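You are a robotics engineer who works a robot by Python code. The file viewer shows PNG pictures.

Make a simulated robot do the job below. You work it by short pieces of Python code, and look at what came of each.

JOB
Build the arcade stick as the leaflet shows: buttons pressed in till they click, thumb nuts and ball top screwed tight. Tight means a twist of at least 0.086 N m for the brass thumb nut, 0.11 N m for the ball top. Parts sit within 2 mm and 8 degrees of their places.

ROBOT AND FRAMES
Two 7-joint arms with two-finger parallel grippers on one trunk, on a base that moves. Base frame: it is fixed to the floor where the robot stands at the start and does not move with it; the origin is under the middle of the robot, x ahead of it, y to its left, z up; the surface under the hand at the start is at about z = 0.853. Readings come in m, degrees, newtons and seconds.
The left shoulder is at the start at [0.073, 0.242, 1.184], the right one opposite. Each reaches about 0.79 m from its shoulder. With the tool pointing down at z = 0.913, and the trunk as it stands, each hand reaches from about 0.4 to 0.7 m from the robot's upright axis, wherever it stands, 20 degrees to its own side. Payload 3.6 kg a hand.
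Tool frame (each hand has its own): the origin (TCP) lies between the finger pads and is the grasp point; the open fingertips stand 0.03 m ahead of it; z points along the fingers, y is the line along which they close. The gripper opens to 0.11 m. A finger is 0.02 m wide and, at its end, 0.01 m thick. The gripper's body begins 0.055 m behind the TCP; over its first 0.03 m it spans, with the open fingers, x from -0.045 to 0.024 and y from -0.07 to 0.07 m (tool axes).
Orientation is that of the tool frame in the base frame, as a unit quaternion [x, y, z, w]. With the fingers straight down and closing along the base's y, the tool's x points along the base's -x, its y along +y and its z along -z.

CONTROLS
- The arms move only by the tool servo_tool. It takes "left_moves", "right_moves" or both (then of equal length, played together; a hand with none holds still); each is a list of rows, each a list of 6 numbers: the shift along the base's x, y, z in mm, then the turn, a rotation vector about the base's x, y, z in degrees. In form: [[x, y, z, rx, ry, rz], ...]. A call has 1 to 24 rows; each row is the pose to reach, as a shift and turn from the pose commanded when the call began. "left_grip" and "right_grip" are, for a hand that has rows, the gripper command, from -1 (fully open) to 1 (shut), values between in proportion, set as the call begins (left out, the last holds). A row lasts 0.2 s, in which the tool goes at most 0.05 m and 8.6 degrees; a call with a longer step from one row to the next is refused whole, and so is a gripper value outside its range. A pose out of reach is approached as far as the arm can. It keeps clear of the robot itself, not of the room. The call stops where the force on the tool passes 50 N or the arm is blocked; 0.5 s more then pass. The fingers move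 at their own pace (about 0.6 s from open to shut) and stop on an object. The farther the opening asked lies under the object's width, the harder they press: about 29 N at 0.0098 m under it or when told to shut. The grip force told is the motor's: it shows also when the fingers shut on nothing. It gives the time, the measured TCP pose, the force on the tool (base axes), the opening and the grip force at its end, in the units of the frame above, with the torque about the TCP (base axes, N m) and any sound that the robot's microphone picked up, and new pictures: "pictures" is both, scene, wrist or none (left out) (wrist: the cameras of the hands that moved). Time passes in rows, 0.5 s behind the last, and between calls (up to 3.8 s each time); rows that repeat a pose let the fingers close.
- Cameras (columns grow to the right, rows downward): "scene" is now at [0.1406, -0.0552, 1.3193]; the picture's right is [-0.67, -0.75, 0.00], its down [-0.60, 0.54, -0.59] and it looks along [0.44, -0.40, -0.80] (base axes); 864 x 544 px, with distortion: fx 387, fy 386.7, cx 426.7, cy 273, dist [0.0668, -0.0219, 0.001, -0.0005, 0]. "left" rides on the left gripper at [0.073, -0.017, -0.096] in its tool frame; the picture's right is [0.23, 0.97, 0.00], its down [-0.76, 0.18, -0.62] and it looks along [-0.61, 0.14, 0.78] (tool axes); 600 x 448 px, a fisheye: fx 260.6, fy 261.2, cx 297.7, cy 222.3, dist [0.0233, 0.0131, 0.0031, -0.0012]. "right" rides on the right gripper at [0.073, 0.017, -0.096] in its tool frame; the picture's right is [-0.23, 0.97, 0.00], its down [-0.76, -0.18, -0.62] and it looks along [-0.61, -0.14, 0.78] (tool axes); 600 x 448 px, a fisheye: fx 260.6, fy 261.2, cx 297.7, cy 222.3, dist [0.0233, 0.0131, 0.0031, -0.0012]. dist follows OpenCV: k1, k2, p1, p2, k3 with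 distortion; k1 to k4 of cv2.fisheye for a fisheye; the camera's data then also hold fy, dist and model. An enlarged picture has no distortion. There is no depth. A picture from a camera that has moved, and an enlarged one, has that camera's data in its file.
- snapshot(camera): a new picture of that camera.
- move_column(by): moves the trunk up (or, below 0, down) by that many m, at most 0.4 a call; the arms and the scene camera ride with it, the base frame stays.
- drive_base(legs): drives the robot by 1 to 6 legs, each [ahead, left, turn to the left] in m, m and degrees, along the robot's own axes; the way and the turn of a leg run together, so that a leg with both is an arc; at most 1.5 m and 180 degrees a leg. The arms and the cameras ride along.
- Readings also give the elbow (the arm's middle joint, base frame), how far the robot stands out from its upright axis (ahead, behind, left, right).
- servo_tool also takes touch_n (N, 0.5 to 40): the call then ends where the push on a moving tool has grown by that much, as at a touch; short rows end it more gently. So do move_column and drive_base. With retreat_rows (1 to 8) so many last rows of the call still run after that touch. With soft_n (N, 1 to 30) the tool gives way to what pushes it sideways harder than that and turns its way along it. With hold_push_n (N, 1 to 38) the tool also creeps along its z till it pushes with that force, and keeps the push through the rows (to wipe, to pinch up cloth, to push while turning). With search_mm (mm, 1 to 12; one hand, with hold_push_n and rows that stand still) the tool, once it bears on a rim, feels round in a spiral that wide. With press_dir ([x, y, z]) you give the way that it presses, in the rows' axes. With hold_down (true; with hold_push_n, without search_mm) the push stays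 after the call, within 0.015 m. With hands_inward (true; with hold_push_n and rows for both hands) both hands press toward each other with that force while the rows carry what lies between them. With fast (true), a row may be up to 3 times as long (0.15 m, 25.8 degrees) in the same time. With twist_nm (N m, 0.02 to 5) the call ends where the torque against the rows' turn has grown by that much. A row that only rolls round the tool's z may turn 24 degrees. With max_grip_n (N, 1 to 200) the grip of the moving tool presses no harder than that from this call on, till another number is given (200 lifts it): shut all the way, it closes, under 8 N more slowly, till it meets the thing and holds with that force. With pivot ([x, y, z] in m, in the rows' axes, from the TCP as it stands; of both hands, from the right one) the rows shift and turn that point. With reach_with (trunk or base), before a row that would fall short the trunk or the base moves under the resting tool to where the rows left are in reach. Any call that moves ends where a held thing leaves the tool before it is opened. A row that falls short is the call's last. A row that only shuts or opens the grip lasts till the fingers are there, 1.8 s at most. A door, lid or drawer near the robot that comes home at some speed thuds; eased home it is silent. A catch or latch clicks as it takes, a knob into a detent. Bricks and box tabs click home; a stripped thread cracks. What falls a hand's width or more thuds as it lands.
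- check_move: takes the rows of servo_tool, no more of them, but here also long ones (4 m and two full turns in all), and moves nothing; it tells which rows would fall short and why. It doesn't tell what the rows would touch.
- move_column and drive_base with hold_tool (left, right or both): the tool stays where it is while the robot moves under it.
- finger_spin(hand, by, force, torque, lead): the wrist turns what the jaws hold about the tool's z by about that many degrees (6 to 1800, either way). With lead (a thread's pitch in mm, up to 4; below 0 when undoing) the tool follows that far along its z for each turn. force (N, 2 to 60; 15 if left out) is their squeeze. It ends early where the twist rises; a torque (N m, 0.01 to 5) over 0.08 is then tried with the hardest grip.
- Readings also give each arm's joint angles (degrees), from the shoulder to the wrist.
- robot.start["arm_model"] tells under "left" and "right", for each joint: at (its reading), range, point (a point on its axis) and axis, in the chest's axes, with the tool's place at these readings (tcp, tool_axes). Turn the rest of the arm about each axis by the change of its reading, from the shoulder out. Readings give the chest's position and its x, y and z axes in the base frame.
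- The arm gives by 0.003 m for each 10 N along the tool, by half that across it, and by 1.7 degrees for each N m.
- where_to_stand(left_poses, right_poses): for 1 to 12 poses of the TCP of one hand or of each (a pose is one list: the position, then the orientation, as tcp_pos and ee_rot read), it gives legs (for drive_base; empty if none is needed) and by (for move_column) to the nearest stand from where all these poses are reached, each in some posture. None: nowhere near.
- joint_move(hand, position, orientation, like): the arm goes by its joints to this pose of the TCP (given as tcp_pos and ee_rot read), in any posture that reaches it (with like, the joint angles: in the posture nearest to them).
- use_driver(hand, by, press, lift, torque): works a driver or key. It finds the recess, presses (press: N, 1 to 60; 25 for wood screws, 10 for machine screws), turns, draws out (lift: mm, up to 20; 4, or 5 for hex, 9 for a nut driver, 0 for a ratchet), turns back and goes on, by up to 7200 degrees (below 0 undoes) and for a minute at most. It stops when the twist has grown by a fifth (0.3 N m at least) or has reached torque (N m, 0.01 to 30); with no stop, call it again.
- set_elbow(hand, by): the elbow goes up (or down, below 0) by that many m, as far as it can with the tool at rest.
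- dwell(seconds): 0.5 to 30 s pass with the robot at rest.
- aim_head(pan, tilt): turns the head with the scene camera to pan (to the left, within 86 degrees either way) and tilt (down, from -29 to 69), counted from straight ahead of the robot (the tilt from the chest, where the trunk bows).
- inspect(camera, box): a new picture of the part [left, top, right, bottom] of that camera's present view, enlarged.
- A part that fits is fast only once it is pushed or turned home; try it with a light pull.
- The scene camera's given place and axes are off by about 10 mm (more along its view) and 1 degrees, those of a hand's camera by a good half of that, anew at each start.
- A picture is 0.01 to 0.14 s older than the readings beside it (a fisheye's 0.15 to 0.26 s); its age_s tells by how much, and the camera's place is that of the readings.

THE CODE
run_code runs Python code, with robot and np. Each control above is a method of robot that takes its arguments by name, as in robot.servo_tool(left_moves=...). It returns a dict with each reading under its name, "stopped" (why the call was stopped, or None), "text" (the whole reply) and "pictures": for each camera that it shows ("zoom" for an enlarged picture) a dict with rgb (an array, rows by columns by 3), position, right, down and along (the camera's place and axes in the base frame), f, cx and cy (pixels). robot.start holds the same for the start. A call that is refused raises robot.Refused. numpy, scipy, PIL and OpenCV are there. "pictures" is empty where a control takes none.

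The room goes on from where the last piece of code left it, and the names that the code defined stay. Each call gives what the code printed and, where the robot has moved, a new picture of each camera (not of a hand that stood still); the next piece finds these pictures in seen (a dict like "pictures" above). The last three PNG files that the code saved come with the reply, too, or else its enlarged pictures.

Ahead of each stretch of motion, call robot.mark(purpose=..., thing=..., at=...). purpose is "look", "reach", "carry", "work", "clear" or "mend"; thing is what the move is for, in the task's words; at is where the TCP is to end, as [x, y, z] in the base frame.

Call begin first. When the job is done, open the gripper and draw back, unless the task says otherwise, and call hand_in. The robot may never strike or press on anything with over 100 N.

Request:
begin()

```text
The code runs in /workdir/runs/start0.
time_s: 0.0
left_tcp_pos: [0.3478, -0.0352, 1.1258]
left_ee_rot: [0.0, 1.0, 0.0, 0.0]
left_contact_force: [0.0, -0.7, 0.9]
left_moment: [0.0, -0.01, 0.01]
left_opening: 0.1101
left_gripper_force: 0.0
left_joint angles: [126.5, 7.6, -92.2, 105.4, 148.9, -101.8, 127.5]
left_elbow: [0.3503, 0.2536, 1.3281]
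right_tcp_pos: [0.1861, -0.5796, 1.1644]
right_ee_rot: [0.0, 1.0, 0.0, 0.0]
right_contact_force: [-0.5, -0.2, 0.5]
right_moment: [0.02, -0.01, 0.0]
right_opening: 0.11
right_gripper_force: 0.1
right_joint angles: [122.9, 12.9, 69.4, 109.4, 23.6, 116.7, 13.1]
right_elbow: [0.3405, -0.3394, 1.3175]
trunk travel left (down, up): [-0.3, 0.463]
robot x, y, heading: [0.0004, 0.0027, -0.2]
stands out: [0.425, 0.291, 0.311, 0.65]
chest position: [0.0536, -0.0003, 1.1872]
chest axes: [[0.989, 0.0, -0.1479], [0.0, 1.0, 0.0002], [0.1479, -0.0002, 0.989]]
head pan, tilt: [-41.8, 53.6]
at 0 s; pictures: scene, right, left
```

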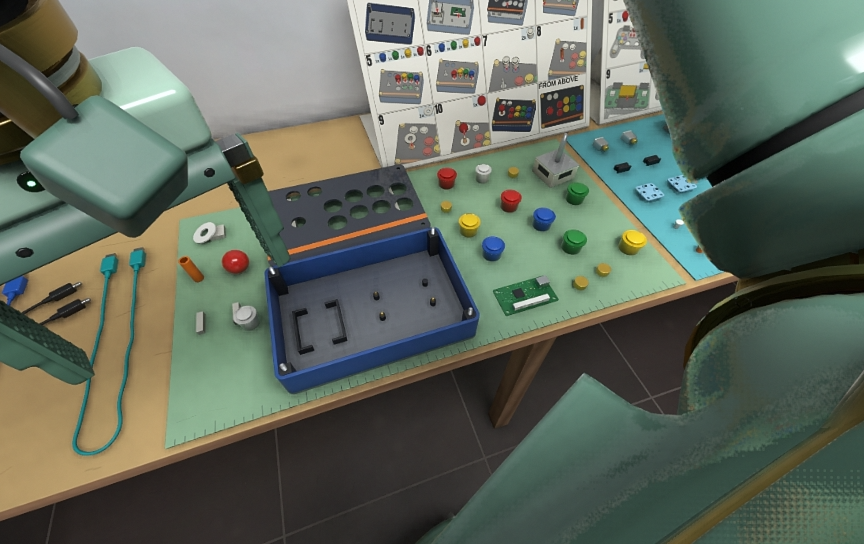

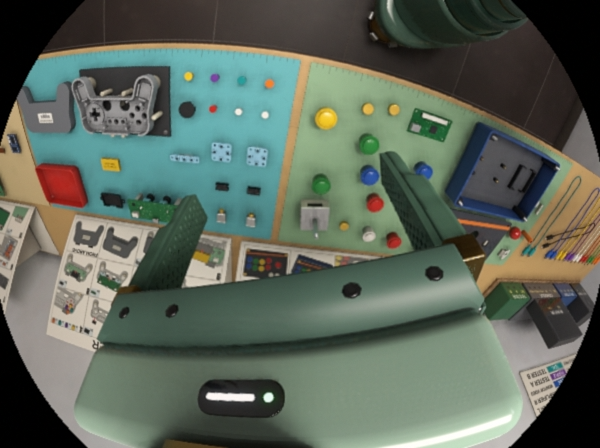

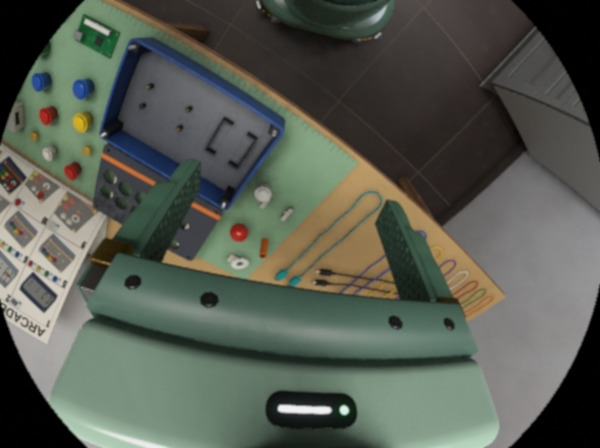

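```python
print(robot.start.keys())
for k,v in robot.start['pictures'].items():
    print(k,{a:(b if a!='rgb' else b.shape) for a,b in v.items()})
print(robot.start['arm_model'])
import PIL.Image as I
r=robot.inspect(camera='scene',box=[340,0,610,170])
print(r['text'])
r=robot.inspect(camera='scene',box=[150,150,480,400])
r=robot.inspect(camera='scene',box=[410,120,700,330])
```

```text
dict_keys(['stopped', 'text', 'time_s', 'left_tcp_pos', 'left_ee_rot', 'left_contact_force', 'left_moment', 'left_opening', 'left_gripper_force', 'left_joint angles', 'left_elbow', 'right_tcp_pos', 'right_ee_rot', 'right_contact_force', 'right_moment', 'right_opening', 'right_gripper_force', 'right_joint angles', 'right_elbow', 'trunk travel left (down, up)', 'robot x, y, heading', 'stands out', 'chest position', 'chest axes', 'head pan, tilt', 'pictures', 'arm_model'])
scene {'position': array([ 0.1406, -0.0552,  1.3193]), 'right': array([-6.667e-01, -7.453e-01,  2.000e-04]), 'down': array([-0.5998,  0.5364, -0.5937]), 'along': array([ 0.4424, -0.396 , -0.8047]), 'f': 387.0, 'cx': 426.7, 'cy': 273.0, 'fy': 386.7, 'dist': array([ 0.0668, -0.0219,  0.001 , -0.0005,  0.    ]), 'model': 'radial', 'age_s': 0.053, 'rgb': (544, 864, 3)}
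right {'position': array([ 0.1119, -0.5646,  1.2596]), 'right': array([2.280e-01, 9.736e-01, 2.000e-04]), 'down': array([ 0.7611, -0.1784,  0.6235]), 'along': array([ 0.6072, -0.142 , -0.7818]), 'f': 260.6, 'cx': 297.7, 'cy': 222.3, 'fy': 261.2, 'dist': array([ 0.0233,  0.0131,  0.0031, -0.0012]), 'model': 'fisheye', 'age_s': 0.198, 'rgb': (448, 600, 3)}
left {'position': array([ 0.274 , -0.0523,  1.2219]), 'right': array([-2.273e-01,  9.738e-01,  9.000e-04]), 'down': array([0.7624, 0.1774, 0.6224]), 'along': array([ 0.6059,  0.1421, -0.7827]), 'f': 260.6, 'cx': 297.7, 'cy': 222.3, 'fy': 261.2, 'dist': array([ 0.0233,  0.0131,  0.0031, -0.0012]), 'model': 'fisheye', 'age_s': 0.197, 'rgb': (448, 600, 3)}
{'left': {'at': [126.52, 7.64, -92.24, 105.36, 148.95, -101.83, 127.45], 'range': [[-66.0, 170.0], [-23.0, 147.0], [-147.0, 147.0], [2.0, 144.0], [-164.0, 164.0], [-164.0, 164.0], [-172.0, 172.0]], 'point': [[0.0194, 0.1739, 0.0002], [0.0194, 0.2419, 0.0002], [0.0939, 0.2544, 0.0554], [0.2716, 0.2546, 0.1857], [0.2871, 0.1594, 0.1925], [0.2704, -0.0345, 0.1709], [0.2785, -0.0345, 0.1165]], 'axis': [[0.0, -1.0, 0.0002], [-0.5955, 0.0002, 0.8033], [-0.7962, -0.133, -0.5902], [0.5909, 0.0386, -0.8058], [0.0856, 0.9902, 0.1102], [-0.7538, 0.5266, 0.393], [-0.1477, 0.0001, 0.989]], 'slides': [False, False, False, False, False, False, False], 'tcp': [0.2984, -0.0346, -0.017], 'tool_axes': [[-0.989, -0.0002, -0.1477], [-0.0002, 1.0, -0.0002], [0.1477, -0.0001, -0.989]]}, 'right': {'at': [122.91, 12.9, 69.43, 109.4, 23.61, 116.65, 13.12], 'range': [[-66.0, 170.0], [-23.0, 147.0], [-147.0, 147.0], [2.0, 144.0], [-164.0, 164.0], [-164.0, 164.0], [-172.0, 172.0]], 'point': [[0.0194, -0.1734, 0.0002], [0.0194, -0.2415, 0.0002], [0.096, -0.2624, 0.0499], [0.264, -0.3377, 0.1709], [0.226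, -0.4252, 0.1868], [0.1051, -0.5792, 0.1858], [0.1132, -0.5793, 0.1314]], 'axis': [[0.0, -1.0, 0.0002], [0.5437, -0.0002, -0.8393], [0.8181, -0.2231, 0.53], [0.4432, -0.3426, -0.8284], [-0.6174, -0.7867, -0.005], [0.2683, -0.8434, -0.4655], [0.1478, -0.0002, -0.989]], 'slides': [False, False, False, False, False, False, False], 'tcp': [0.1332, -0.5793, -0.0021], 'tool_axes': [[-0.989, 0.0001, -0.1478], [0.0001, 1.0, -0.0002], [0.1478, -0.0002, -0.989]]}}
3.24 times; it has an f, cx and cy of its own
at 0 s; pictures: 002_zoom.png, 003_zoom.png, 004_zoom.png
```

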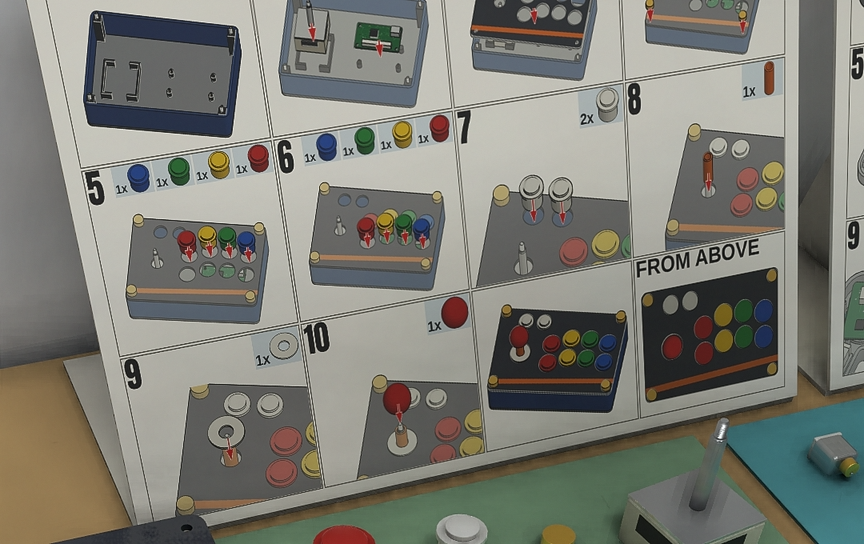

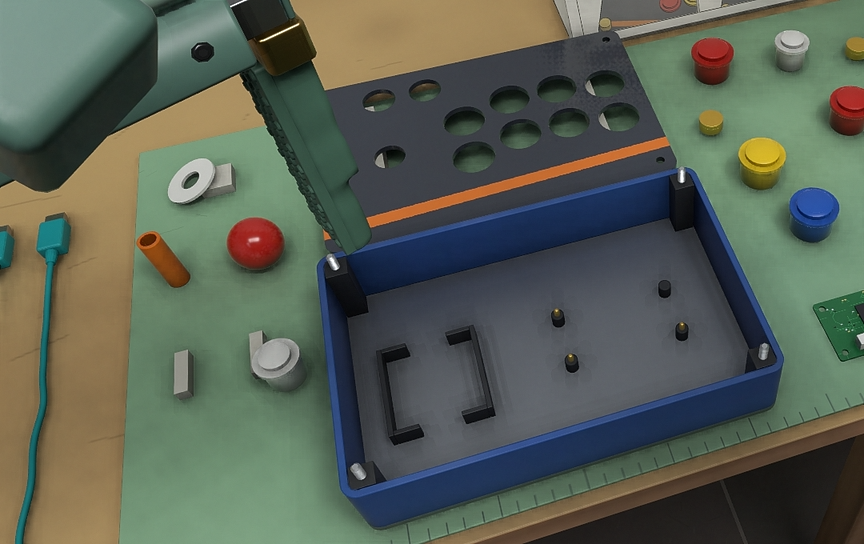

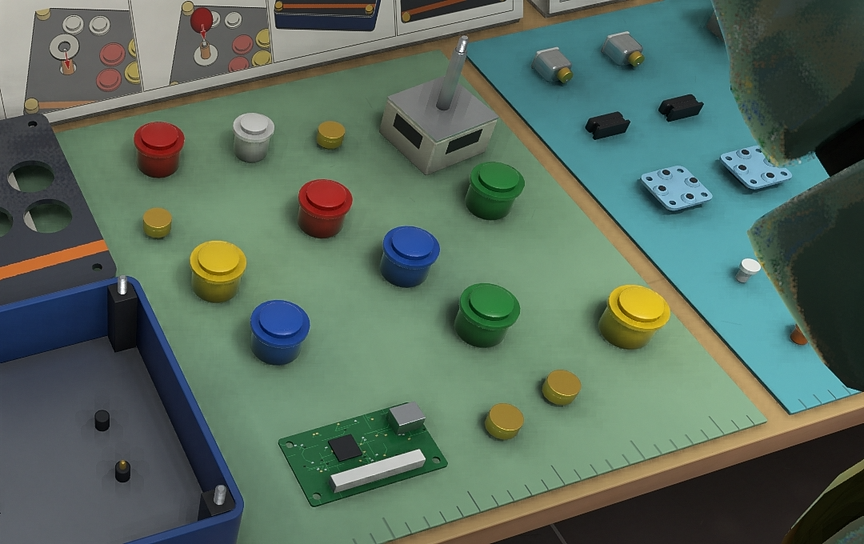

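```python
S0=robot.start['pictures']
Z0={}
for nm,box in dict(a=[150,150,330,270],b=[150,240,330,360],c=[250,150,450,280],d=[250,220,490,400],e=[420,120,620,250],f=[470,210,670,330]).items():
    Z0[nm]=robot.inspect(camera='scene',box=box)['pictures']['zoom']
robot.mark(purpose='look',thing='leaflet',at=[0.3478,-0.0352,1.1258])
r=robot.aim_head(pan=-45,tilt=36)
print(r['text'])
S1=r['pictures']['scene']
```

```text
time_s: 1.2
left_tcp_pos: [0.3478, -0.0352, 1.1258]
left_ee_rot: [0.0, 1.0, 0.0, 0.0]
left_contact_force: [0.2, 0.0, -0.1]
left_moment: [0.0, -0.01, -0.01]
left_opening: 0.1101
left_gripper_force: 0.1
left_joint angles: [126.5, 7.6, -92.2, 105.4, 149.0, -101.8, 127.5]
left_elbow: [0.3503, 0.2536, 1.3281]
right_tcp_pos: [0.1861, -0.5796, 1.1644]
right_ee_rot: [0.0, 1.0, 0.0, 0.0]
right_contact_force: [-0.2, -0.1, -0.2]
right_moment: [0.04, 0.01, 0.0]
right_opening: 0.11
right_gripper_force: 0.0
right_joint angles: [122.9, 12.9, 69.4, 109.4, 23.6, 116.7, 13.1]
right_elbow: [0.3405, -0.3394, 1.3175]
trunk travel left (down, up): [-0.3, 0.463]
robot x, y, heading: [0.0004, 0.0027, -0.2]
stands out: [0.425, 0.291, 0.311, 0.65]
chest position: [0.0536, -0.0003, 1.1872]
chest axes: [[0.989, 0.0, -0.1479], [0.0, 1.0, 0.0002], [0.1479, -0.0002, 0.989]]
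head pan, tilt: [-44.9, 36.1]
at 1 s; pictures: scene, 008_zoom.png, 009_zoom.png, 010_zoom.png
```

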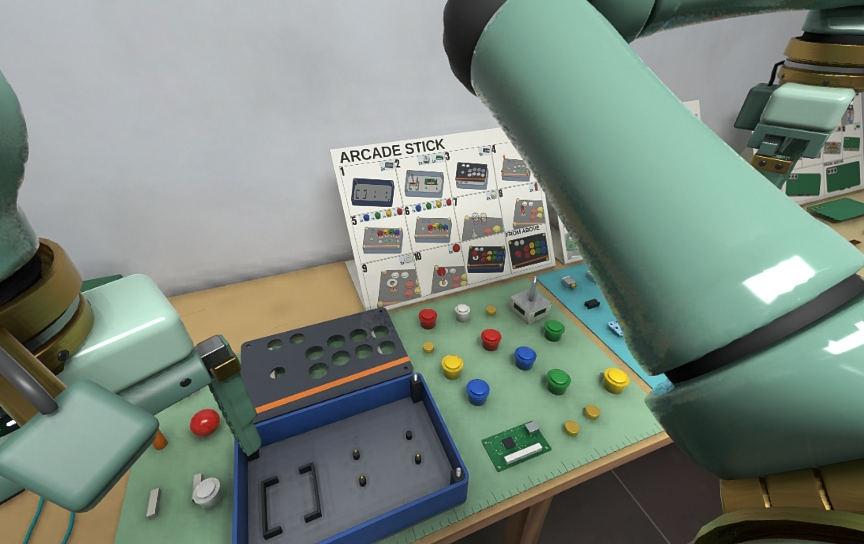

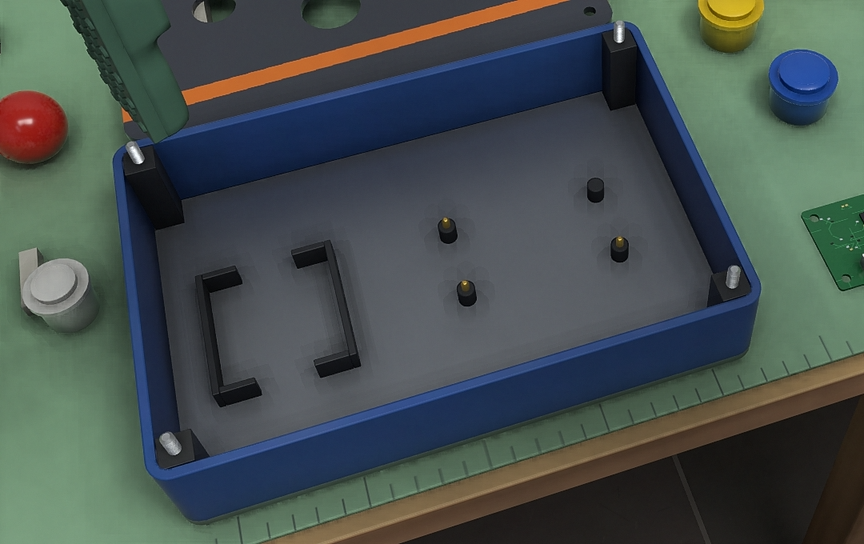

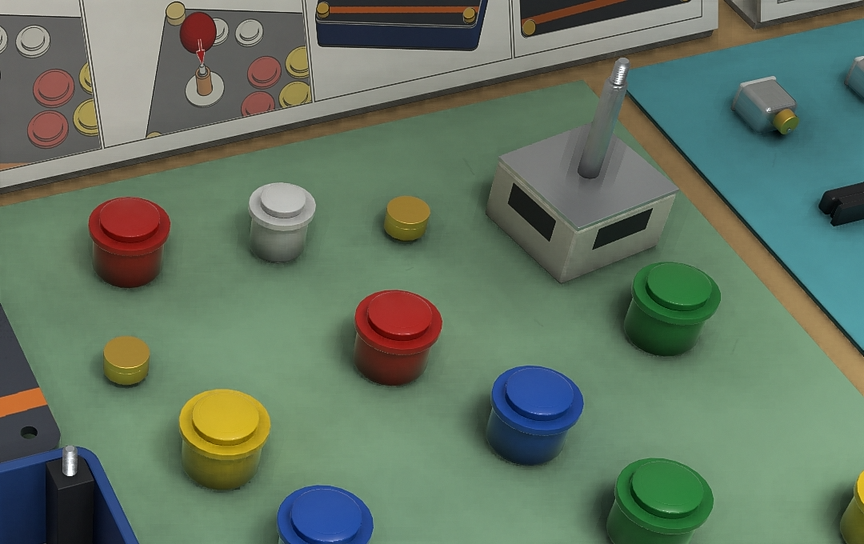

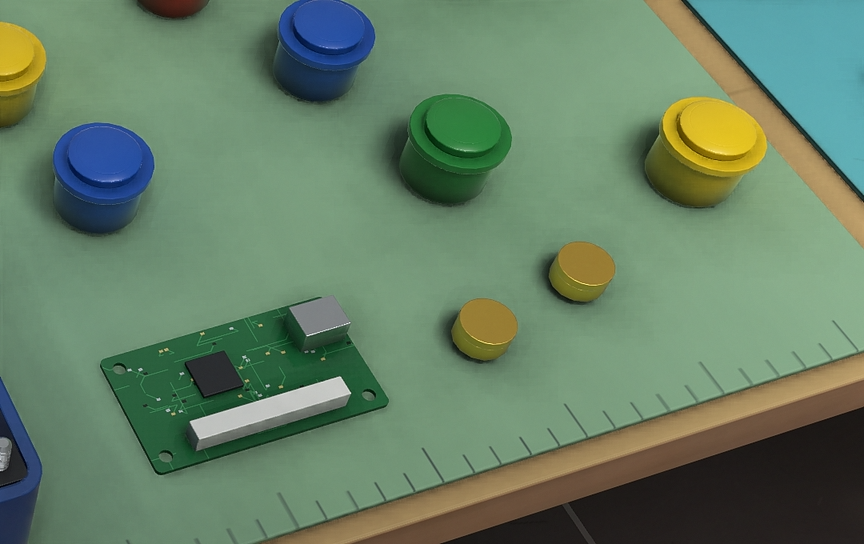

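```python
r=robot.inspect(camera='scene',box=[330,140,450,215])
r=robot.inspect(camera='scene',box=[430,132,550,207])
r=robot.inspect(camera='scene',box=[345,190,465,265])
```

```text
at 1 s; pictures: 013_zoom.png, 014_zoom.png, 015_zoom.png
```

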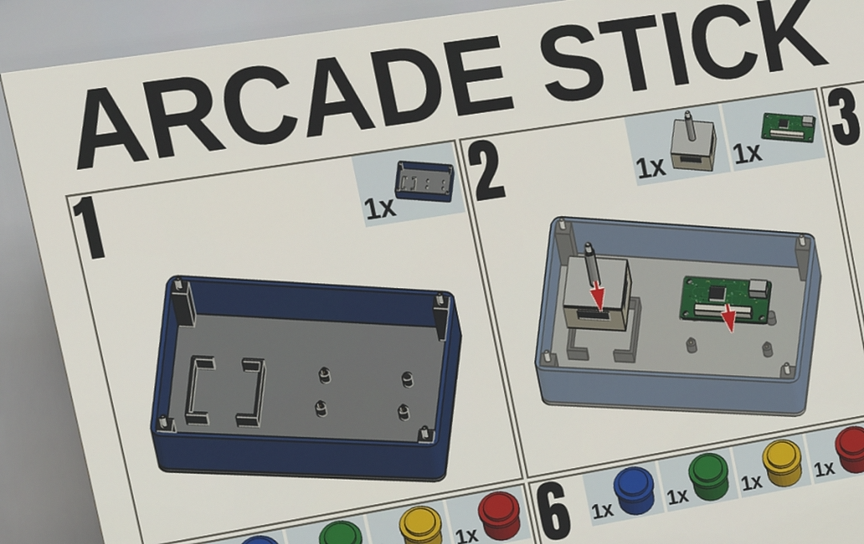

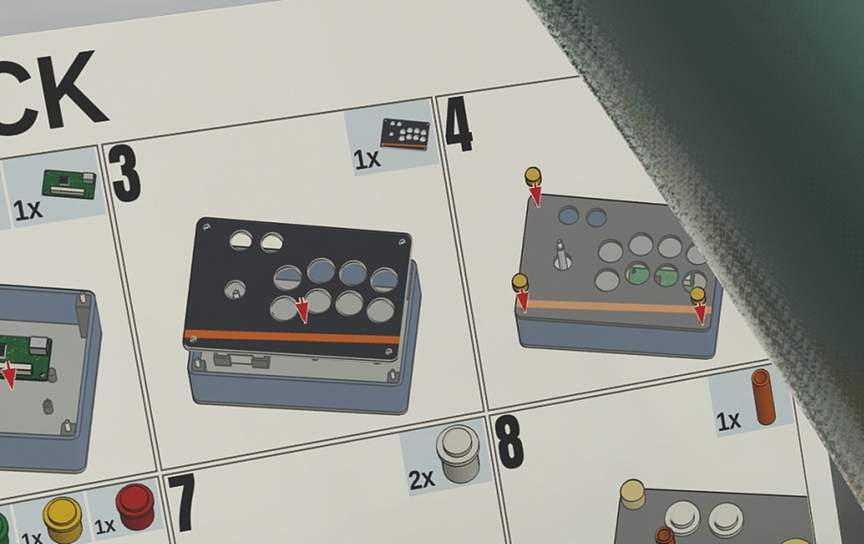

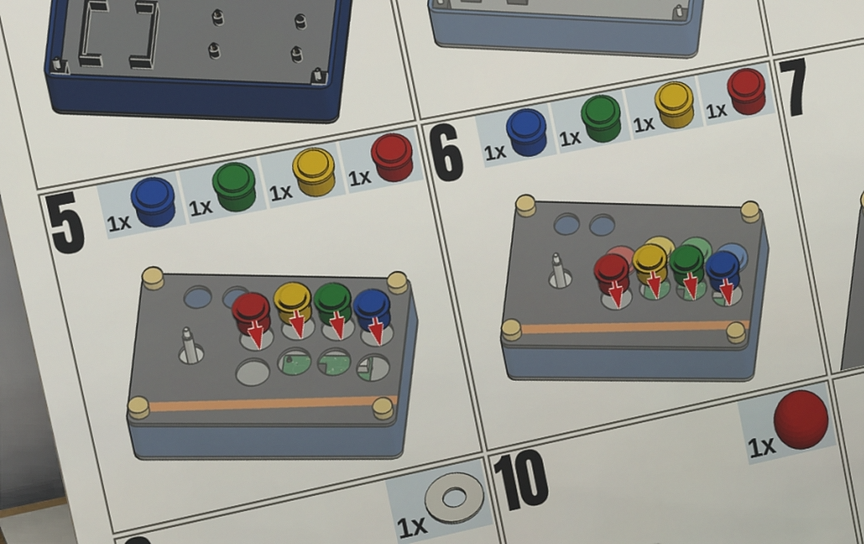

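```python
r=robot.inspect(camera='scene',box=[445,180,565,270])
r=robot.inspect(camera='scene',box=[355,235,475,315])
r=robot.inspect(camera='scene',box=[230,295,430,430])
```

```text
at 1 s; pictures: 016_zoom.png, 017_zoom.png, 018_zoom.png
```

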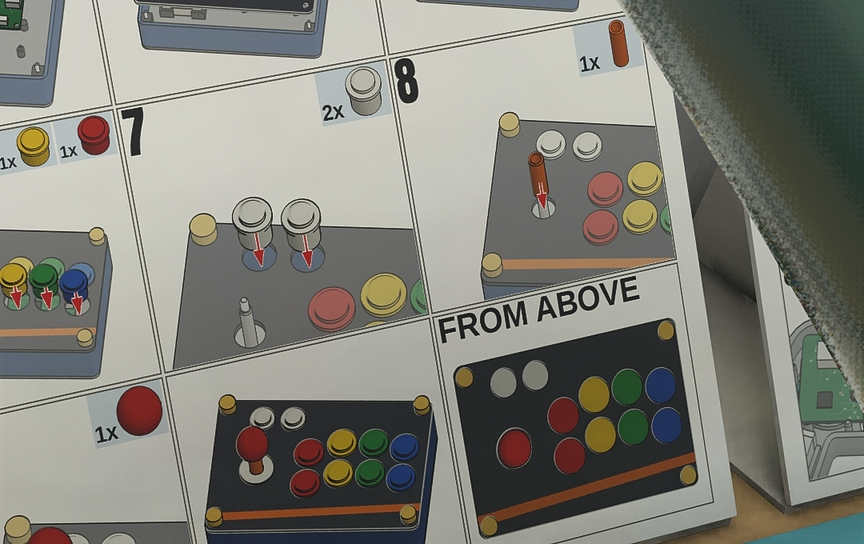

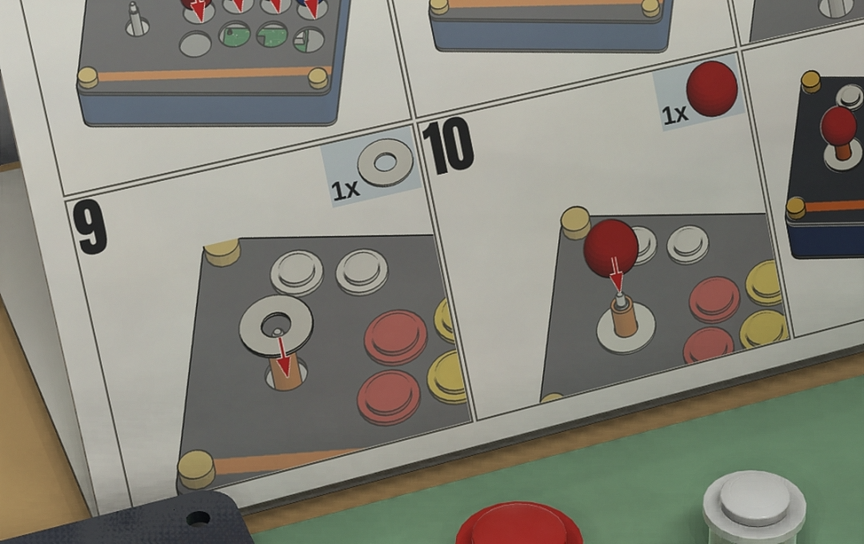

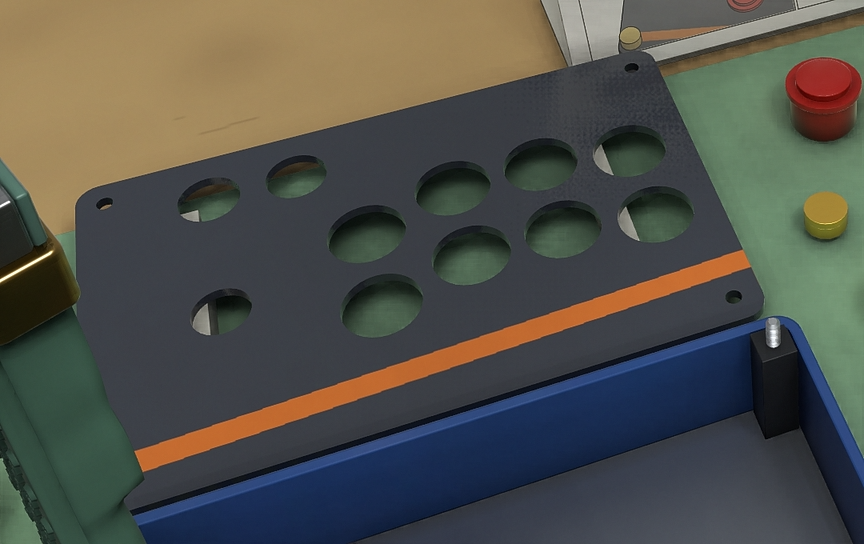

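```python
I.fromarray(Z0['a']['rgb']).save('a.png');I.fromarray(Z0['b']['rgb']).save('b.png')
r=robot.inspect(camera='scene',box=[130,455,250,530])
I.fromarray(r['pictures']['zoom']['rgb']).save('c.png')
```

```text
at 1 s; pictures: a.png, b.png, c.png
```

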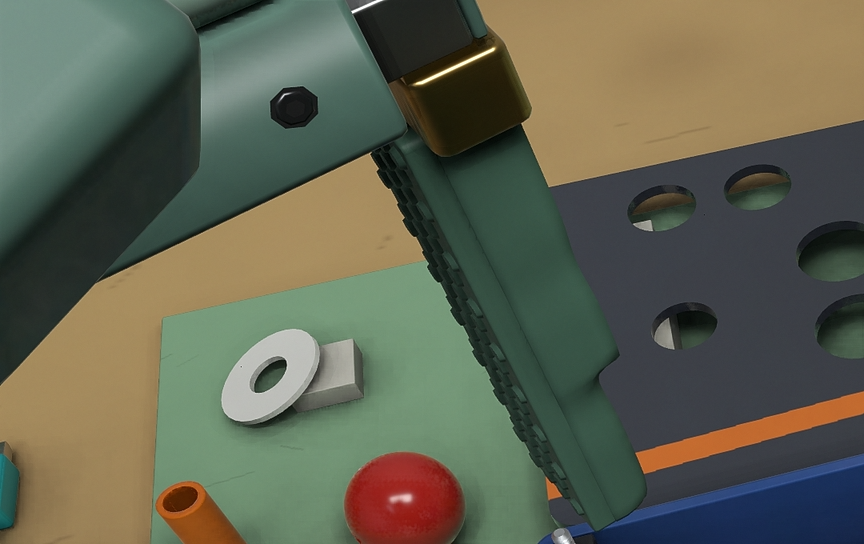

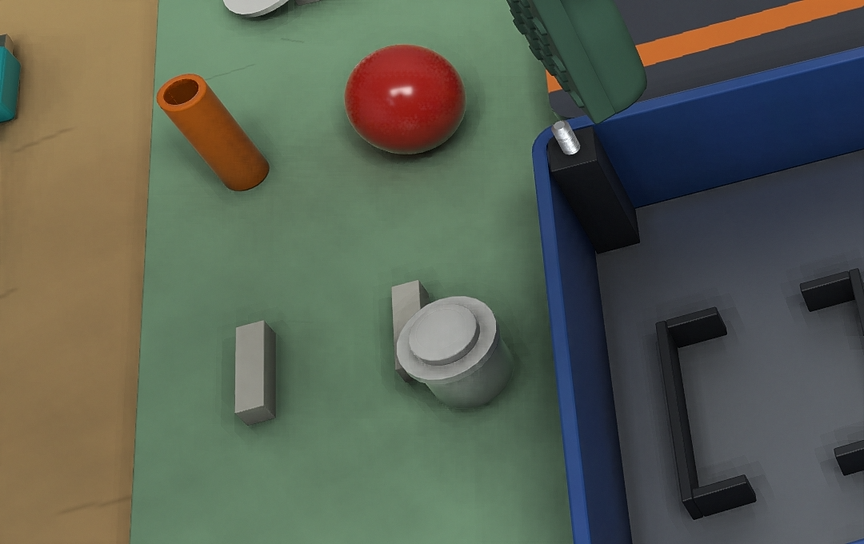

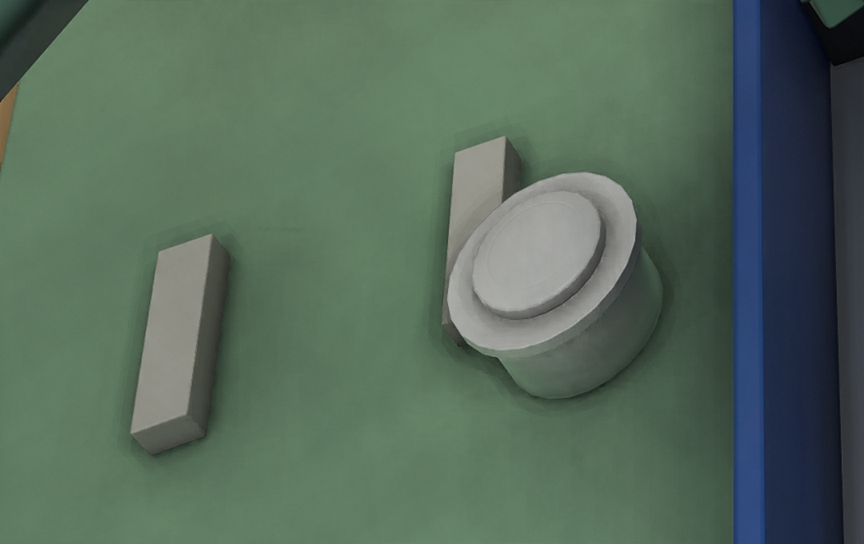

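```python
src='''
import numpy as np, cv2
from scipy.spatial.transform import Rotation as Rot
import PIL.Image as I
def Kof(p): return np.array([[p['f'],0,p['cx']],[0,p.get('fy',p['f']),p['cy']],[0,0,1.]])
def Rof(p):
    R=np.array([p['right'],p['down'],p['along']]).T
    u,s,vt=np.linalg.svd(R); return u@vt
def norm_xy(p,uv):
    uv=np.array(uv,float).reshape(-1,1,2)
    m=p.get('model')
    if m=='fisheye': xy=cv2.fisheye.undistortPoints(uv,Kof(p),np.array(p['dist']))
    elif m=='radial': xy=cv2.undistortPoints(uv,Kof(p),np.array(p['dist']))
    else: xy=cv2.undistortPoints(uv,Kof(p),None)
    return xy.reshape(-1,2)
def rays(p,uv):
    xy=norm_xy(p,uv); d=np.c_[xy,np.ones(len(xy))]@Rof(p).T
    return d/np.linalg.norm(d,axis=1)[:,None]
def onz(p,uv,z):
    d=rays(p,uv); o=np.array(p['position'])
    t=(z-o[2])/d[:,2]; r=o+d*t[:,None]
    return r[0] if np.ndim(uv)==1 else r
def proj(p,P):
    one=np.ndim(P)==1
    P=np.array(P,float).reshape(-1,3); c=(P-np.array(p['position']))@Rof(p)
    m=p.get('model'); z=np.zeros(3)
    if m=='fisheye': uv,_=cv2.fisheye.projectPoints(c.reshape(-1,1,3),z,z,Kof(p),np.array(p['dist']))
    elif m=='radial': uv,_=cv2.projectPoints(c,z,z,Kof(p),np.array(p['dist']))
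    else: uv,_=cv2.projectPoints(c,z,z,Kof(p),None)
    uv=uv.reshape(-1,2)
    return uv[0] if one else uv
def tri(obs):
    A=np.zeros((3,3));b=np.zeros(3)
    for p,uv in obs:
        d=rays(p,uv)[0];M=np.eye(3)-np.outer(d,d);A+=M;b+=M@np.array(p['position'])
    return np.linalg.solve(A,b)
'''
open('h.py','w').write(src); exec(src)
np.set_printoptions(precision=4,suppress=True,linewidth=160)
s=S0['scene']
print({k:v for k,v in Z0['a'].items() if k!='rgb'})
for n,uv,z in [('matFL',(166,447),.855),('matFR',(683,285),.855),('matBL',(179,219),.855),('matBR',(556,135),.855),
 ('studFL',(284,366),.915),('studFR',(470,310),.915),('studBL',(272,268),.915),('studBR',(433,231),.915),
 ('caseFLbot',(294,393),.855),('caseFRbot',(474,337),.855),
 ('ball',(235,261),.872),('sleeve',(199,279),.855),('washer',(205,234),.86),('white1',(245,314),.88),('pcb',(526,295),.857),('lever',(556,160),.885),
 ('red1',(447,174),.88),('white2',(483,169),.88),('red2',(511,196),.88),('yel1',(469,219),.88),('blue1',(493,243),.88),('blue2',(544,214),.88),('green1',(577,189),.88),('green2',(575,237),.88),('yel2',(633,238),.88),
 ('nut1',(446,204),.865),('nut2',(513,170),.865),('nut3',(581,281),.865),('nut4',(604,268),.865),('panelBR',(402,164),.868),('panelFR',(429,223),.868),('leafL',(385,167),.855),('leafR',(589,128),.855)]:
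    print(n,onz(s,uv,z))
```

```text
{'position': array([ 0.1406, -0.0552,  1.3193]), 'right': array([-0.6667, -0.7453,  0.0002]), 'down': array([-0.5998,  0.5364, -0.5937]), 'along': array([ 0.4424, -0.396 , -0.8047]), 'f': 1769.0, 'cx': 1265.8, 'cy': 557.6, 'age_s': 0.053}
matFL [0.4097 0.0856 0.855 ]
matFR [ 0.1366 -0.5421  0.855 ]
matBL [ 0.7444 -0.0575  0.855 ]
matBR [ 0.4789 -0.7031  0.855 ]
studFL [ 0.3727 -0.0541  0.915 ]
studFR [ 0.2864 -0.2561  0.915 ]
studBL [ 0.5027 -0.11    0.915 ]
studBR [ 0.4119 -0.3099  0.915 ]
caseFLbot [ 0.3686 -0.0457  0.855 ]
caseFRbot [ 0.2755 -0.2601  0.855 ]
ball [ 0.5877 -0.083   0.872 ]
sleeve [ 0.6073 -0.0314  0.855 ]
washer [ 0.6802 -0.0741  0.86  ]
white1 [ 0.4895 -0.0528  0.88  ]
pcb [ 0.2719 -0.3619  0.857 ]
lever [ 0.412  -0.6024  0.885 ]
red1 [ 0.5176 -0.4397  0.88  ]
white2 [ 0.4851 -0.4956  0.88  ]
red2 [ 0.4071 -0.4797  0.88  ]
yel1 [ 0.4164 -0.3912  0.88  ]
blue1 [ 0.3577 -0.3823  0.88  ]
blue2 [ 0.3451 -0.4866  0.88  ]
green1 [ 0.3452 -0.5728  0.88  ]
green2 [ 0.2839 -0.4821  0.88  ]
yel2 [ 0.2261 -0.5432  0.88  ]
nut1 [ 0.476  -0.3988  0.865 ]
nut2 [ 0.4587 -0.5485  0.865 ]
nut3 [ 0.2334 -0.4332  0.865 ]
nut4 [ 0.2252 -0.4773  0.865 ]
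panelBR [ 0.6024 -0.4082  0.868 ]
panelFR [ 0.4604 -0.3464  0.868 ]
leafL [ 0.63   -0.3893  0.855 ]
leafR [ 0.4488 -0.7698  0.855 ]
at 1 s; pictures: none, as the robot has not moved
```

```python
def qyaw(a): return (Rot.from_euler('z',a,degrees=True)*Rot.from_quat([0,1,0,0])).as_quat()
def pose(p,a): return [float(x) for x in list(p)+list(qyaw(a))]
A=-23.5
Rp=[pose(p,a) for p,a in [((0.412,-0.602,0.895),A),((0.272,-0.362,0.887),A),((0.518,-0.44,0.9),A),((0.226,-0.543,0.9),A),((0.233,-0.433,0.887),A),((0.373,-0.054,0.95),A),((0.286,-0.256,0.95),A),((0.503,-0.11,0.95),A),((0.42,-0.12,0.9),A+90),((0.57,-0.27,0.89),A),((0.412,-0.602,1.0),A),((0.35,-0.23,0.9),A)]]
Lp=[pose(p,a) for p,a in [((0.68,-0.074,0.887),A),((0.607,-0.031,0.91),A),((0.588,-0.083,0.89),A),((0.49,-0.053,0.9),A),((0.42,-0.12,0.95),A),((0.42,-0.12,1.03),A)]]
print(robot.where_to_stand(left_poses=Lp,right_poses=Rp)['text'])
print(robot.where_to_stand(right_poses=Rp)['text'])
print(robot.where_to_stand(left_poses=Lp)['text'])
r=robot.inspect(camera='right',box=[285,165,385,255]); print({k:v for k,v in r['pictures']['zoom'].items() if k!='rgb'})
r=robot.inspect(camera='left',box=[210,175,330,285]); print({k:v for k,v in r['pictures']['zoom'].items() if k!='rgb'})
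r=robot.inspect(camera='left',box=[90,30,300,220]); 
```

```text
legs: None
by: None
legs: [[0.15, -0.075, 0.0]]
by: 0.2
legs: [[0.075, -0.075, 0.0], [0.0, 0.0, -15.0]]
by: -0.1
{'position': array([ 0.1119, -0.5646,  1.2596]), 'right': array([0.228 , 0.9736, 0.0002]), 'down': array([ 0.7612, -0.1784,  0.6235]), 'along': array([ 0.6071, -0.142 , -0.7819]), 'f': 1493.1, 'cx': 73.5, 'cy': 374.9, 'age_s': 0.195}
{'position': array([ 0.274 , -0.0523,  1.2219]), 'right': array([-0.2273,  0.9738,  0.0009]), 'down': array([0.7624, 0.1774, 0.6223]), 'along': array([ 0.6058,  0.1421, -0.7828]), 'f': 1244.7, 'cx': 442.1, 'cy': 260.3, 'age_s': 0.194}
at 1 s; pictures: scene, 023_zoom.png, 024_zoom.png, 025_zoom.png
```

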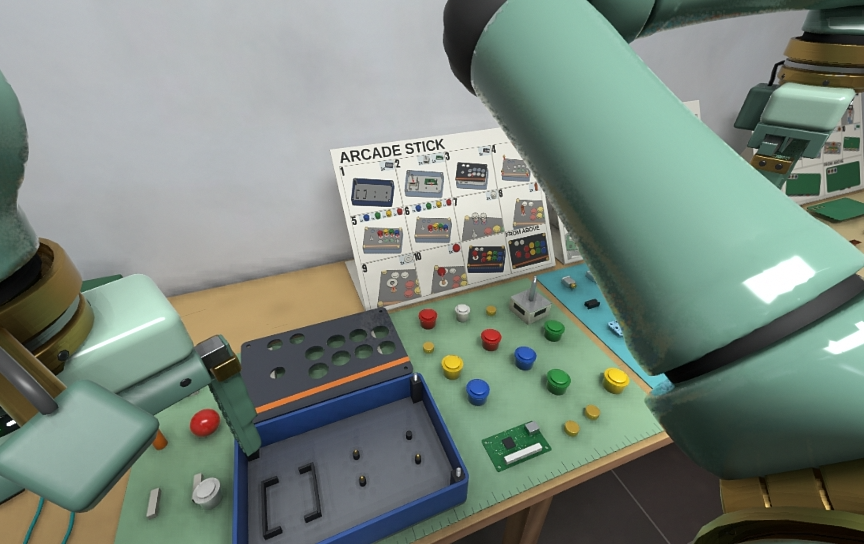

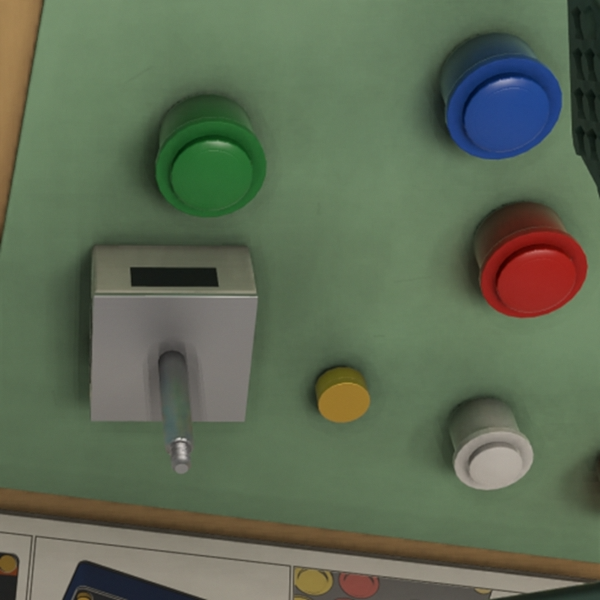

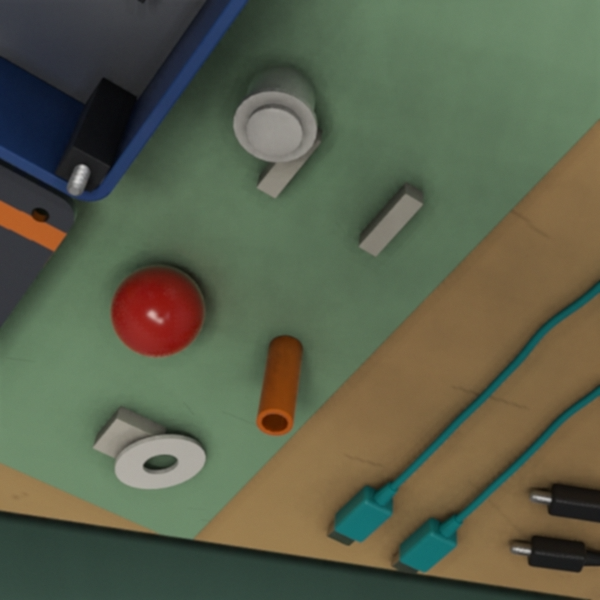

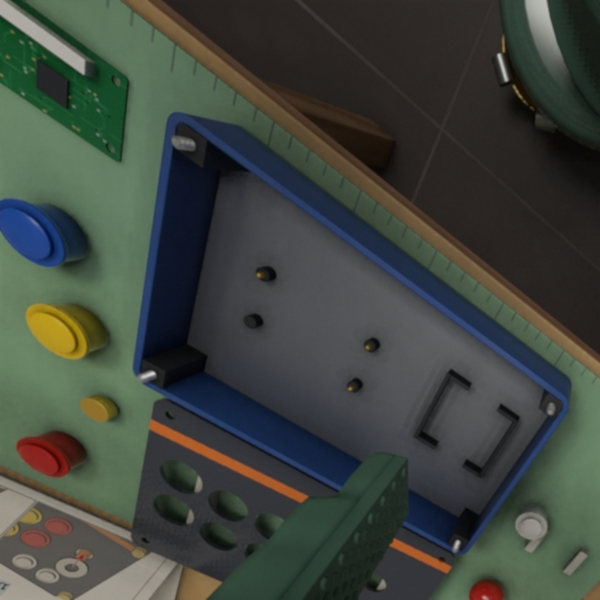

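```python
from scipy.optimize import least_squares
AM=robot.start['arm_model']
def fk(hand,q,allj=False):
    m=AM[hand]; R=np.eye(3); t=np.zeros(3); pts=[]
    for i in range(7):
        a=np.array(m['axis'][i]);a=a/np.linalg.norm(a);p=np.array(m['point'][i])
        pts.append(R@p+t)
        Ri=Rot.from_rotvec(a*np.radians(q[i]-m['at'][i])).as_matrix()
        t=R@(p-Ri@p)+t; R=R@Ri
    T=R@np.array(m['tcp'])+t; RR=R@np.array(m['tool_axes']).T
    return (T,RR,np.array(pts)) if allj else (T,RR)
st=robot.start
Cp=np.array(st['chest position']);CR=np.array(st['chest axes']).T
for h in ['left','right']:
    T,RR,pts=fk(h,AM[h]['at'],True); print(Cp+CR@T,CR@RR, (pts@CR.T+Cp))
def ik(hand,p,R,q0,Cp=Cp,CR=CR,w=1e-4):
    lo,hi=np.array(AM[hand]['range']).T
    pc=CR.T@(np.array(p)-Cp);Rc=CR.T@R
    def f(q):
        T,RR=fk(hand,q); return np.r_[(T-pc)*10,Rot.from_matrix(RR@Rc.T).as_rotvec(),w*(q-q0)/10]
    r=least_squares(f,np.clip(q0,lo+1,hi-1),bounds=(lo,hi)); return r.x,np.linalg.norm(r.fun[:6])
def Ryaw(a): return Rot.from_quat(qyaw(a)).as_matrix()
# test with check_move in the frame of a base turned by -23.5
def chk(hand,p,a,cur=None):
    p0=np.array(st[hand+'_tcp_pos']); d=(np.array(p)-p0)*1000
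    r=robot.check_move(**{hand+'_moves':[[*map(float,d),0,0,float(a)]]}); return r
for n,p,a in [('lever',(0.618,-0.388,.895),0),('lever90',(0.618,-0.388,.895),80),('pcb',(0.394,-0.223,.887),0),('pcb90',(0.394,-0.223,.887),90),('pcb-90',(0.394,-0.223,.887),-90),('yel2',(0.424,-0.408,.9),0),('studFR',(0.363,-0.121,.95),0),('studFL',(0.363,0.099,.95),0),('red1',(.65,-.197,.9),0),('white2',(.642,-.261,.9),0),('panel',(.63,-.02,.89),0)]:
    print(n,chk('right',p,a)['text'])
for n,p,a in [('washer',(0.653,0.203,.887),0),('ball',(0.572,0.158,.89),0),('white1',(.47,.147,.9),0),('stick',(.43,.06,.95),0),('studFL',(0.363,0.099,.95),0)]:
    print(n,chk('left',p,a)['text'])
```

```text
[ 0.3462 -0.0349  1.1262] [[-1.     -0.0002 -0.0002]
 [-0.0002  1.      0.0001]
 [ 0.0002  0.     -1.    ]] [[ 0.0728  0.1736  1.1846]
 [ 0.0728  0.2416  1.1846]
 [ 0.1547  0.2541  1.2282]
 [ 0.3497  0.2543  1.3307]
 [ 0.366   0.1591  1.3352]
 [ 0.3463 -0.0348  1.3162]
 [ 0.3463 -0.0348  1.2612]]
[ 0.185  -0.5796  1.1653] [[-1.      0.0001 -0.0001]
 [ 0.0001  1.     -0.    ]
 [ 0.0001 -0.     -1.    ]] [[ 0.0728 -0.1737  1.1845]
 [ 0.0728 -0.2418  1.1845]
 [ 0.1559 -0.2627  1.2223]
 [ 0.34   -0.338   1.3171]
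 [ 0.3047 -0.4255  1.3384]
 [ 0.185  -0.5795  1.3553]
 [ 0.185  -0.5796  1.3003]]
lever every row is in reach
lever90 every row is in reach
pcb right hand would fall short: row 1 (row 1: joint 2, 3 at its end (1 is at the shoulder); short by 0.131 m and 0.0 degrees; another posture of the arm reaches the last pose; with reach_with the robot looks for a place from which the rows are in reach)
pcb90 right hand would fall short: row 1 (row 1: joint 2, 3 at its end (1 is at the shoulder); short by 0.131 m and 23.0 degrees; another posture of the arm reaches the last pose; with reach_with the robot looks for a place from which the rows are in reach)
pcb-90 right hand would fall short: row 1 (row 1: joint 2, 3 at its end (1 is at the shoulder); short by 0.131 m and 23.0 degrees; another posture of the arm reaches the last pose; with reach_with the robot looks for a place from which the rows are in reach)
yel2 every row is in reach
studFR right hand would fall short: row 1 (row 1: joint 2, 4 at its end (1 is at the shoulder); short by 0.281 m and 0.0 degrees; the last pose is in reach with the trunk moved by 0.1 m; with reach_with the robot looks for a place from which the rows are in reach)
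studFL right hand would fall short: row 1 (row 1: the arm would meet the other arm; short by 0.532 m and 0.0 degrees; the last pose is in reach with the trunk moved by 0.05 m; with reach_with the robot looks for a place from which the rows are in reach)
red1 right hand would fall short: row 1 (row 1: the arm would meet the other arm; short by 0.151 m and 0.0 degrees; another posture of the arm reaches the last pose; with reach_with the robot looks for a place from which the rows are in reach)
white2 every row is in reach
panel right hand would fall short: row 1 (row 1: joint 2, 3 at its end (1 is at the shoulder); short by 0.403 m and 0.0 degrees; the last pose is in reach with the trunk moved by -0.15 m; with reach_with the robot looks for a place from which the rows are in reach)
washer every row is in reach
ball every row is in reach
white1 every row is in reach
stick every row is in reach
studFL every row is in reach
at 1 s; pictures: scene
```

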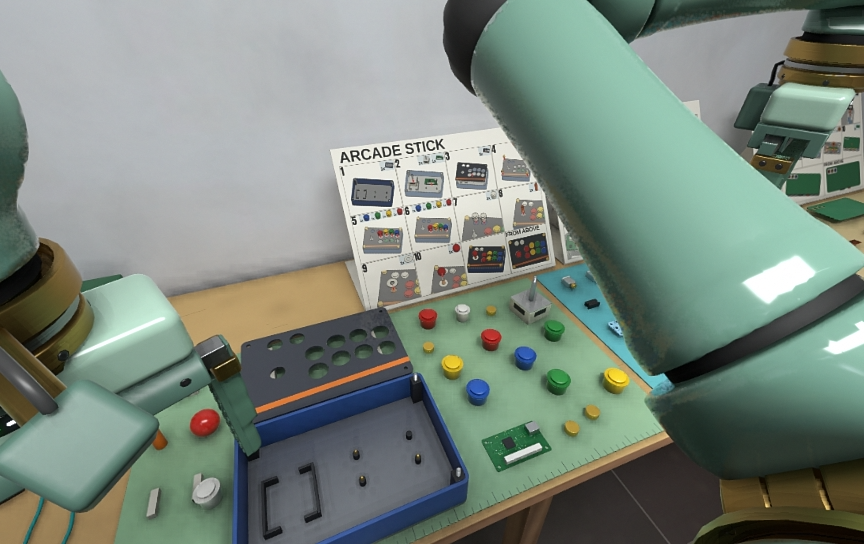

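```python
rng=np.random.default_rng(0)
def sols(hand,p,R,n=40,**k):
    lo,hi=np.array(AM[hand]['range']).T; out=[]
    for i in range(n):
        q0=rng.uniform(lo,hi); q,e=ik(hand,p,R,q0,w=1e-6,**k)
        if e<2e-3:
            el=Cp+CR@fk(hand,q,True)[2][3]
            out.append((np.min(np.minimum(q-lo,hi-q)),q,el))
    return sorted(out,key=lambda x:-x[0])
np.set_printoptions(precision=3,suppress=True,linewidth=160)
for n,p in [('pcb',(0.394,-0.223,.887)),('stick',(.43,.06,.9)),('studFR',(0.363,-0.121,.95)),('lever',(0.618,-0.388,.895))]:
    print(n)
    for m,q,el in sols('right',p,Ryaw(0),60)[:8]: print('  ',round(m),np.round(q),el)
```

```text
pcb
   21 [  95.   53. -108.  123. -129.   88. -134.] [ 0.281 -0.475  1.164]
   21 [  99.   52. -113.  123.  102.  -84.   97.] [ 0.285 -0.472  1.176]
   21 [  94.   53. -107.  123.  103.  -89.   98.] [ 0.28  -0.476  1.16 ]
   21 [  77.   55.  -86.  123.  104. -103.  101.] [ 0.264 -0.479  1.111]
   21 [  63.   53.  -70.  123.  106. -114.  103.] [ 0.25  -0.474  1.072]
   21 [  62.   53.  -69.  123.  106. -115.  104.] [ 0.249 -0.473  1.068]
   21 [  48.   47.  -51.  123.  109. -132.  108.] [ 0.231 -0.455  1.019]
   21 [  46.   46.  -49.  123.  110. -134.  109.] [ 0.23  -0.453  1.014]
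stick
   25 [  86.    2.  -93.   87.  110. -104.  118.] [ 0.378 -0.224  1.116]
   25 [  87.    2.  -94.   87.  111. -103.  118.] [ 0.379 -0.223  1.12 ]
   25 [  90.    2.  -97.   87. -129.   99. -124.] [ 0.381 -0.222  1.132]
   25 [  78.    2.  -83.   87.  108. -117.  122.] [ 0.366 -0.222  1.076]
   25 [  77.    2.  -82.   87.  107. -118.  122.] [ 0.365 -0.222  1.072]
   24 [  76.    1.  -81.   87.  107. -119.  122.] [ 0.363 -0.221  1.068]
   24 [  94.    1. -102.   87. -122.   93. -121.] [ 0.384 -0.219  1.153]
   24 [  94.    1. -102.   87. -121.   93. -121.] [ 0.384 -0.219  1.154]
studFR
   16 [ 106.   36. -107.  128. -120.   91. -115.] [ 0.342 -0.401  1.211]
   16 [ 102.   36. -104.  128. -123.   95. -117.] [ 0.341 -0.404  1.196]
   16 [  96.   37.  -97.  128. -128.  102. -121.] [ 0.338 -0.408  1.17 ]
   16 [  93.   38.  -94.  128. -131.  105. -123.] [ 0.337 -0.409  1.159]
   16 [  91.   38.  -91.  128. -133.  108. -124.] [ 0.335 -0.409  1.15 ]
   16 [ 119.   31. -121.  128.  113.  -75.  113.] [ 0.342 -0.38   1.267]
   16 [  79.   37.  -78.  128. -146.  123. -135.] [ 0.326 -0.405  1.099]
   16 [ 108.   35. -109.  128.  114.  -89.  118.] [ 0.342 -0.399  1.218]
lever
   45 [  71.   31.  -42.   47.   90. -118.   44.] [ 0.329 -0.386  1.075]
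   45 [  74.   34.  -53.   47.   97. -112.   43.] [ 0.329 -0.396  1.089]
   45 [  80.   36.  -70.   47.  106. -105.   42.] [ 0.33  -0.405  1.11 ]
   44 [  69.   29.  -36.   47.   87. -120.   44.] [ 0.329 -0.38   1.068]
   41 [  92.   37. -100.   47.  123.  -91.   37.] [ 0.337 -0.408  1.15 ]
   39 [  67.   25.  -24.   47.   78. -125.   43.] [ 0.331 -0.365  1.056]
   38 [  66.   25.  -21.   47.   76. -126.   42.] [ 0.331 -0.362  1.054]
   34 [  65.   19.   -7.   47.   64. -130.   39.] [ 0.335 -0.34   1.044]
at 1 s; pictures: none, as the robot has not moved
```

```python
def test(hand,L,du=0,dv=0):
    for n,p,a in L:
        p=np.array(p)+[du,dv,0]
        r=robot.where_to_stand(**{hand+'_poses':[pose(p,a)]})
        print(hand,n,r['legs'],r['by'])
LR=[('lever',(0.618,-0.388,.895),100),('leverup',(0.618,-0.388,1.0),100),('pcb',(0.394,-0.223,.887),90),('nut3',(0.387,-0.304,.887),0),('nut3',(0.387,-0.304,.887),90),('studFR',(0.363,-0.121,.945),0),('studFR',(0.363,-0.121,.945),90),('studFRup',(0.363,-0.121,1.0),0),('studFL',(0.363,0.099,.945),0),('studFL',(0.363,0.099,.945),90),('studBL',(0.505,0.099,.945),0),('red1',(.65,-.197,.9),0),('white2',(.642,-.261,.9),0),('panel',(.63,-.02,.89),90),('stick',(.43,.06,.9),90)]
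test('right',LR)
LL=[('washer',(0.653,0.203,.887),0),('ball',(0.572,0.158,.89),0),('white1',(.47,.147,.9),0),('stick',(.43,.06,.95),0),('stickup',(.43,.06,1.03),0)]
test('left',LL)
```

```text
right lever [[0.075, 0.0, 0.0]] -0.1
right leverup [[0.075, -0.075, 0.0]] 0.0
right pcb [] 0.0
right nut3 [] 0.0
right nut3 [] 0.0
right studFR [] 0.1
right studFR [] 0.1
right studFRup [] -0.1
right studFL [] -0.2
right studFL [] -0.2
right studBL [[0.075, 0.075, 0.0]] 0.0
right red1 [[0.075, 0.0, 0.0]] -0.1
right white2 [[0.075, 0.0, 0.0]] -0.1
right panel [[0.15, 0.0, 0.0]] 0.0
right stick [] 0.0
left washer [[0.075, 0.0, 0.0]] -0.1
left ball [] -0.1
left white1 [] 0.0
left stick [] 0.0
left stickup [] 0.0
at 1 s; pictures: scene
```

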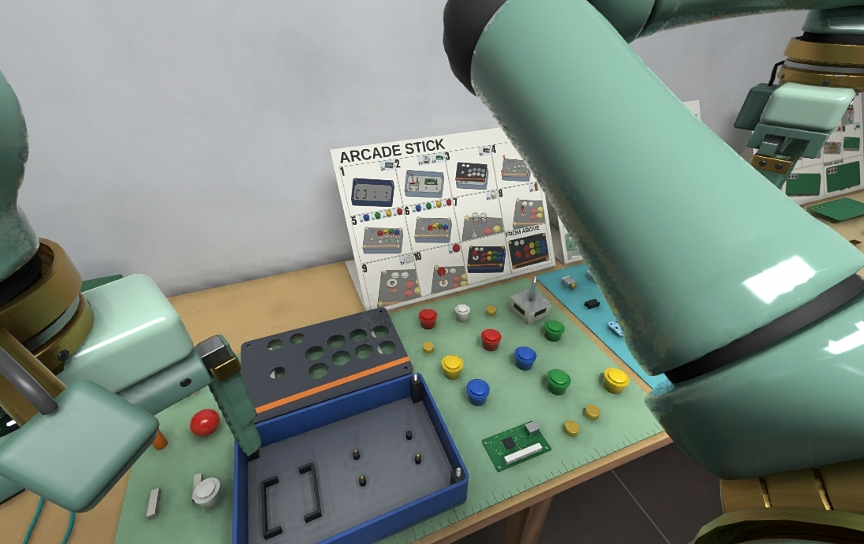

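```python
print('leg',onz(s,(499,425),0.0))
LR=[('lever',(0.618,-0.388,.895),100),('leverup',(0.618,-0.388,1.0),100),('pcb',(0.394,-0.223,.887),90),('nut3',(0.387,-0.304,.887),0),('studFR',(0.363,-0.121,.945),0),('studFR',(0.363,-0.121,.945),90),('studFRup',(0.363,-0.121,1.0),0),('studFL',(0.363,0.099,.945),0),('studFL',(0.363,0.099,.945),90),('studFLup',(0.363,0.099,1.0),0),('studBL',(0.505,0.099,.945),0),('red1',(.65,-.197,.9),0),('white2',(.642,-.261,.9),0),('panel',(.638,-.014,.89),90),('stick',(.43,.06,.9),90),('stickup',(.43,.06,1.03),90)]
for du in [0,-0.02,-0.04]:
    print('du',du)
    for n,p,a in LR:
        t=chk('left',(p[0]+du,-p[1],p[2]),-a)['text']
        if 'every row' not in t: print('  ',n,a,t)
```

```text
leg [ 0.251 -0.47   0.   ]
du 0
   panel 90 left hand would fall short: row 1 (row 1: the arm is stretched; short by 0.018 m and 4.0 degrees; the last pose is in reach with the trunk moved by -0.15 m; with reach_with the robot looks for a place from which the rows are in reach)
du -0.02
du -0.04
at 1 s; pictures: scene
```

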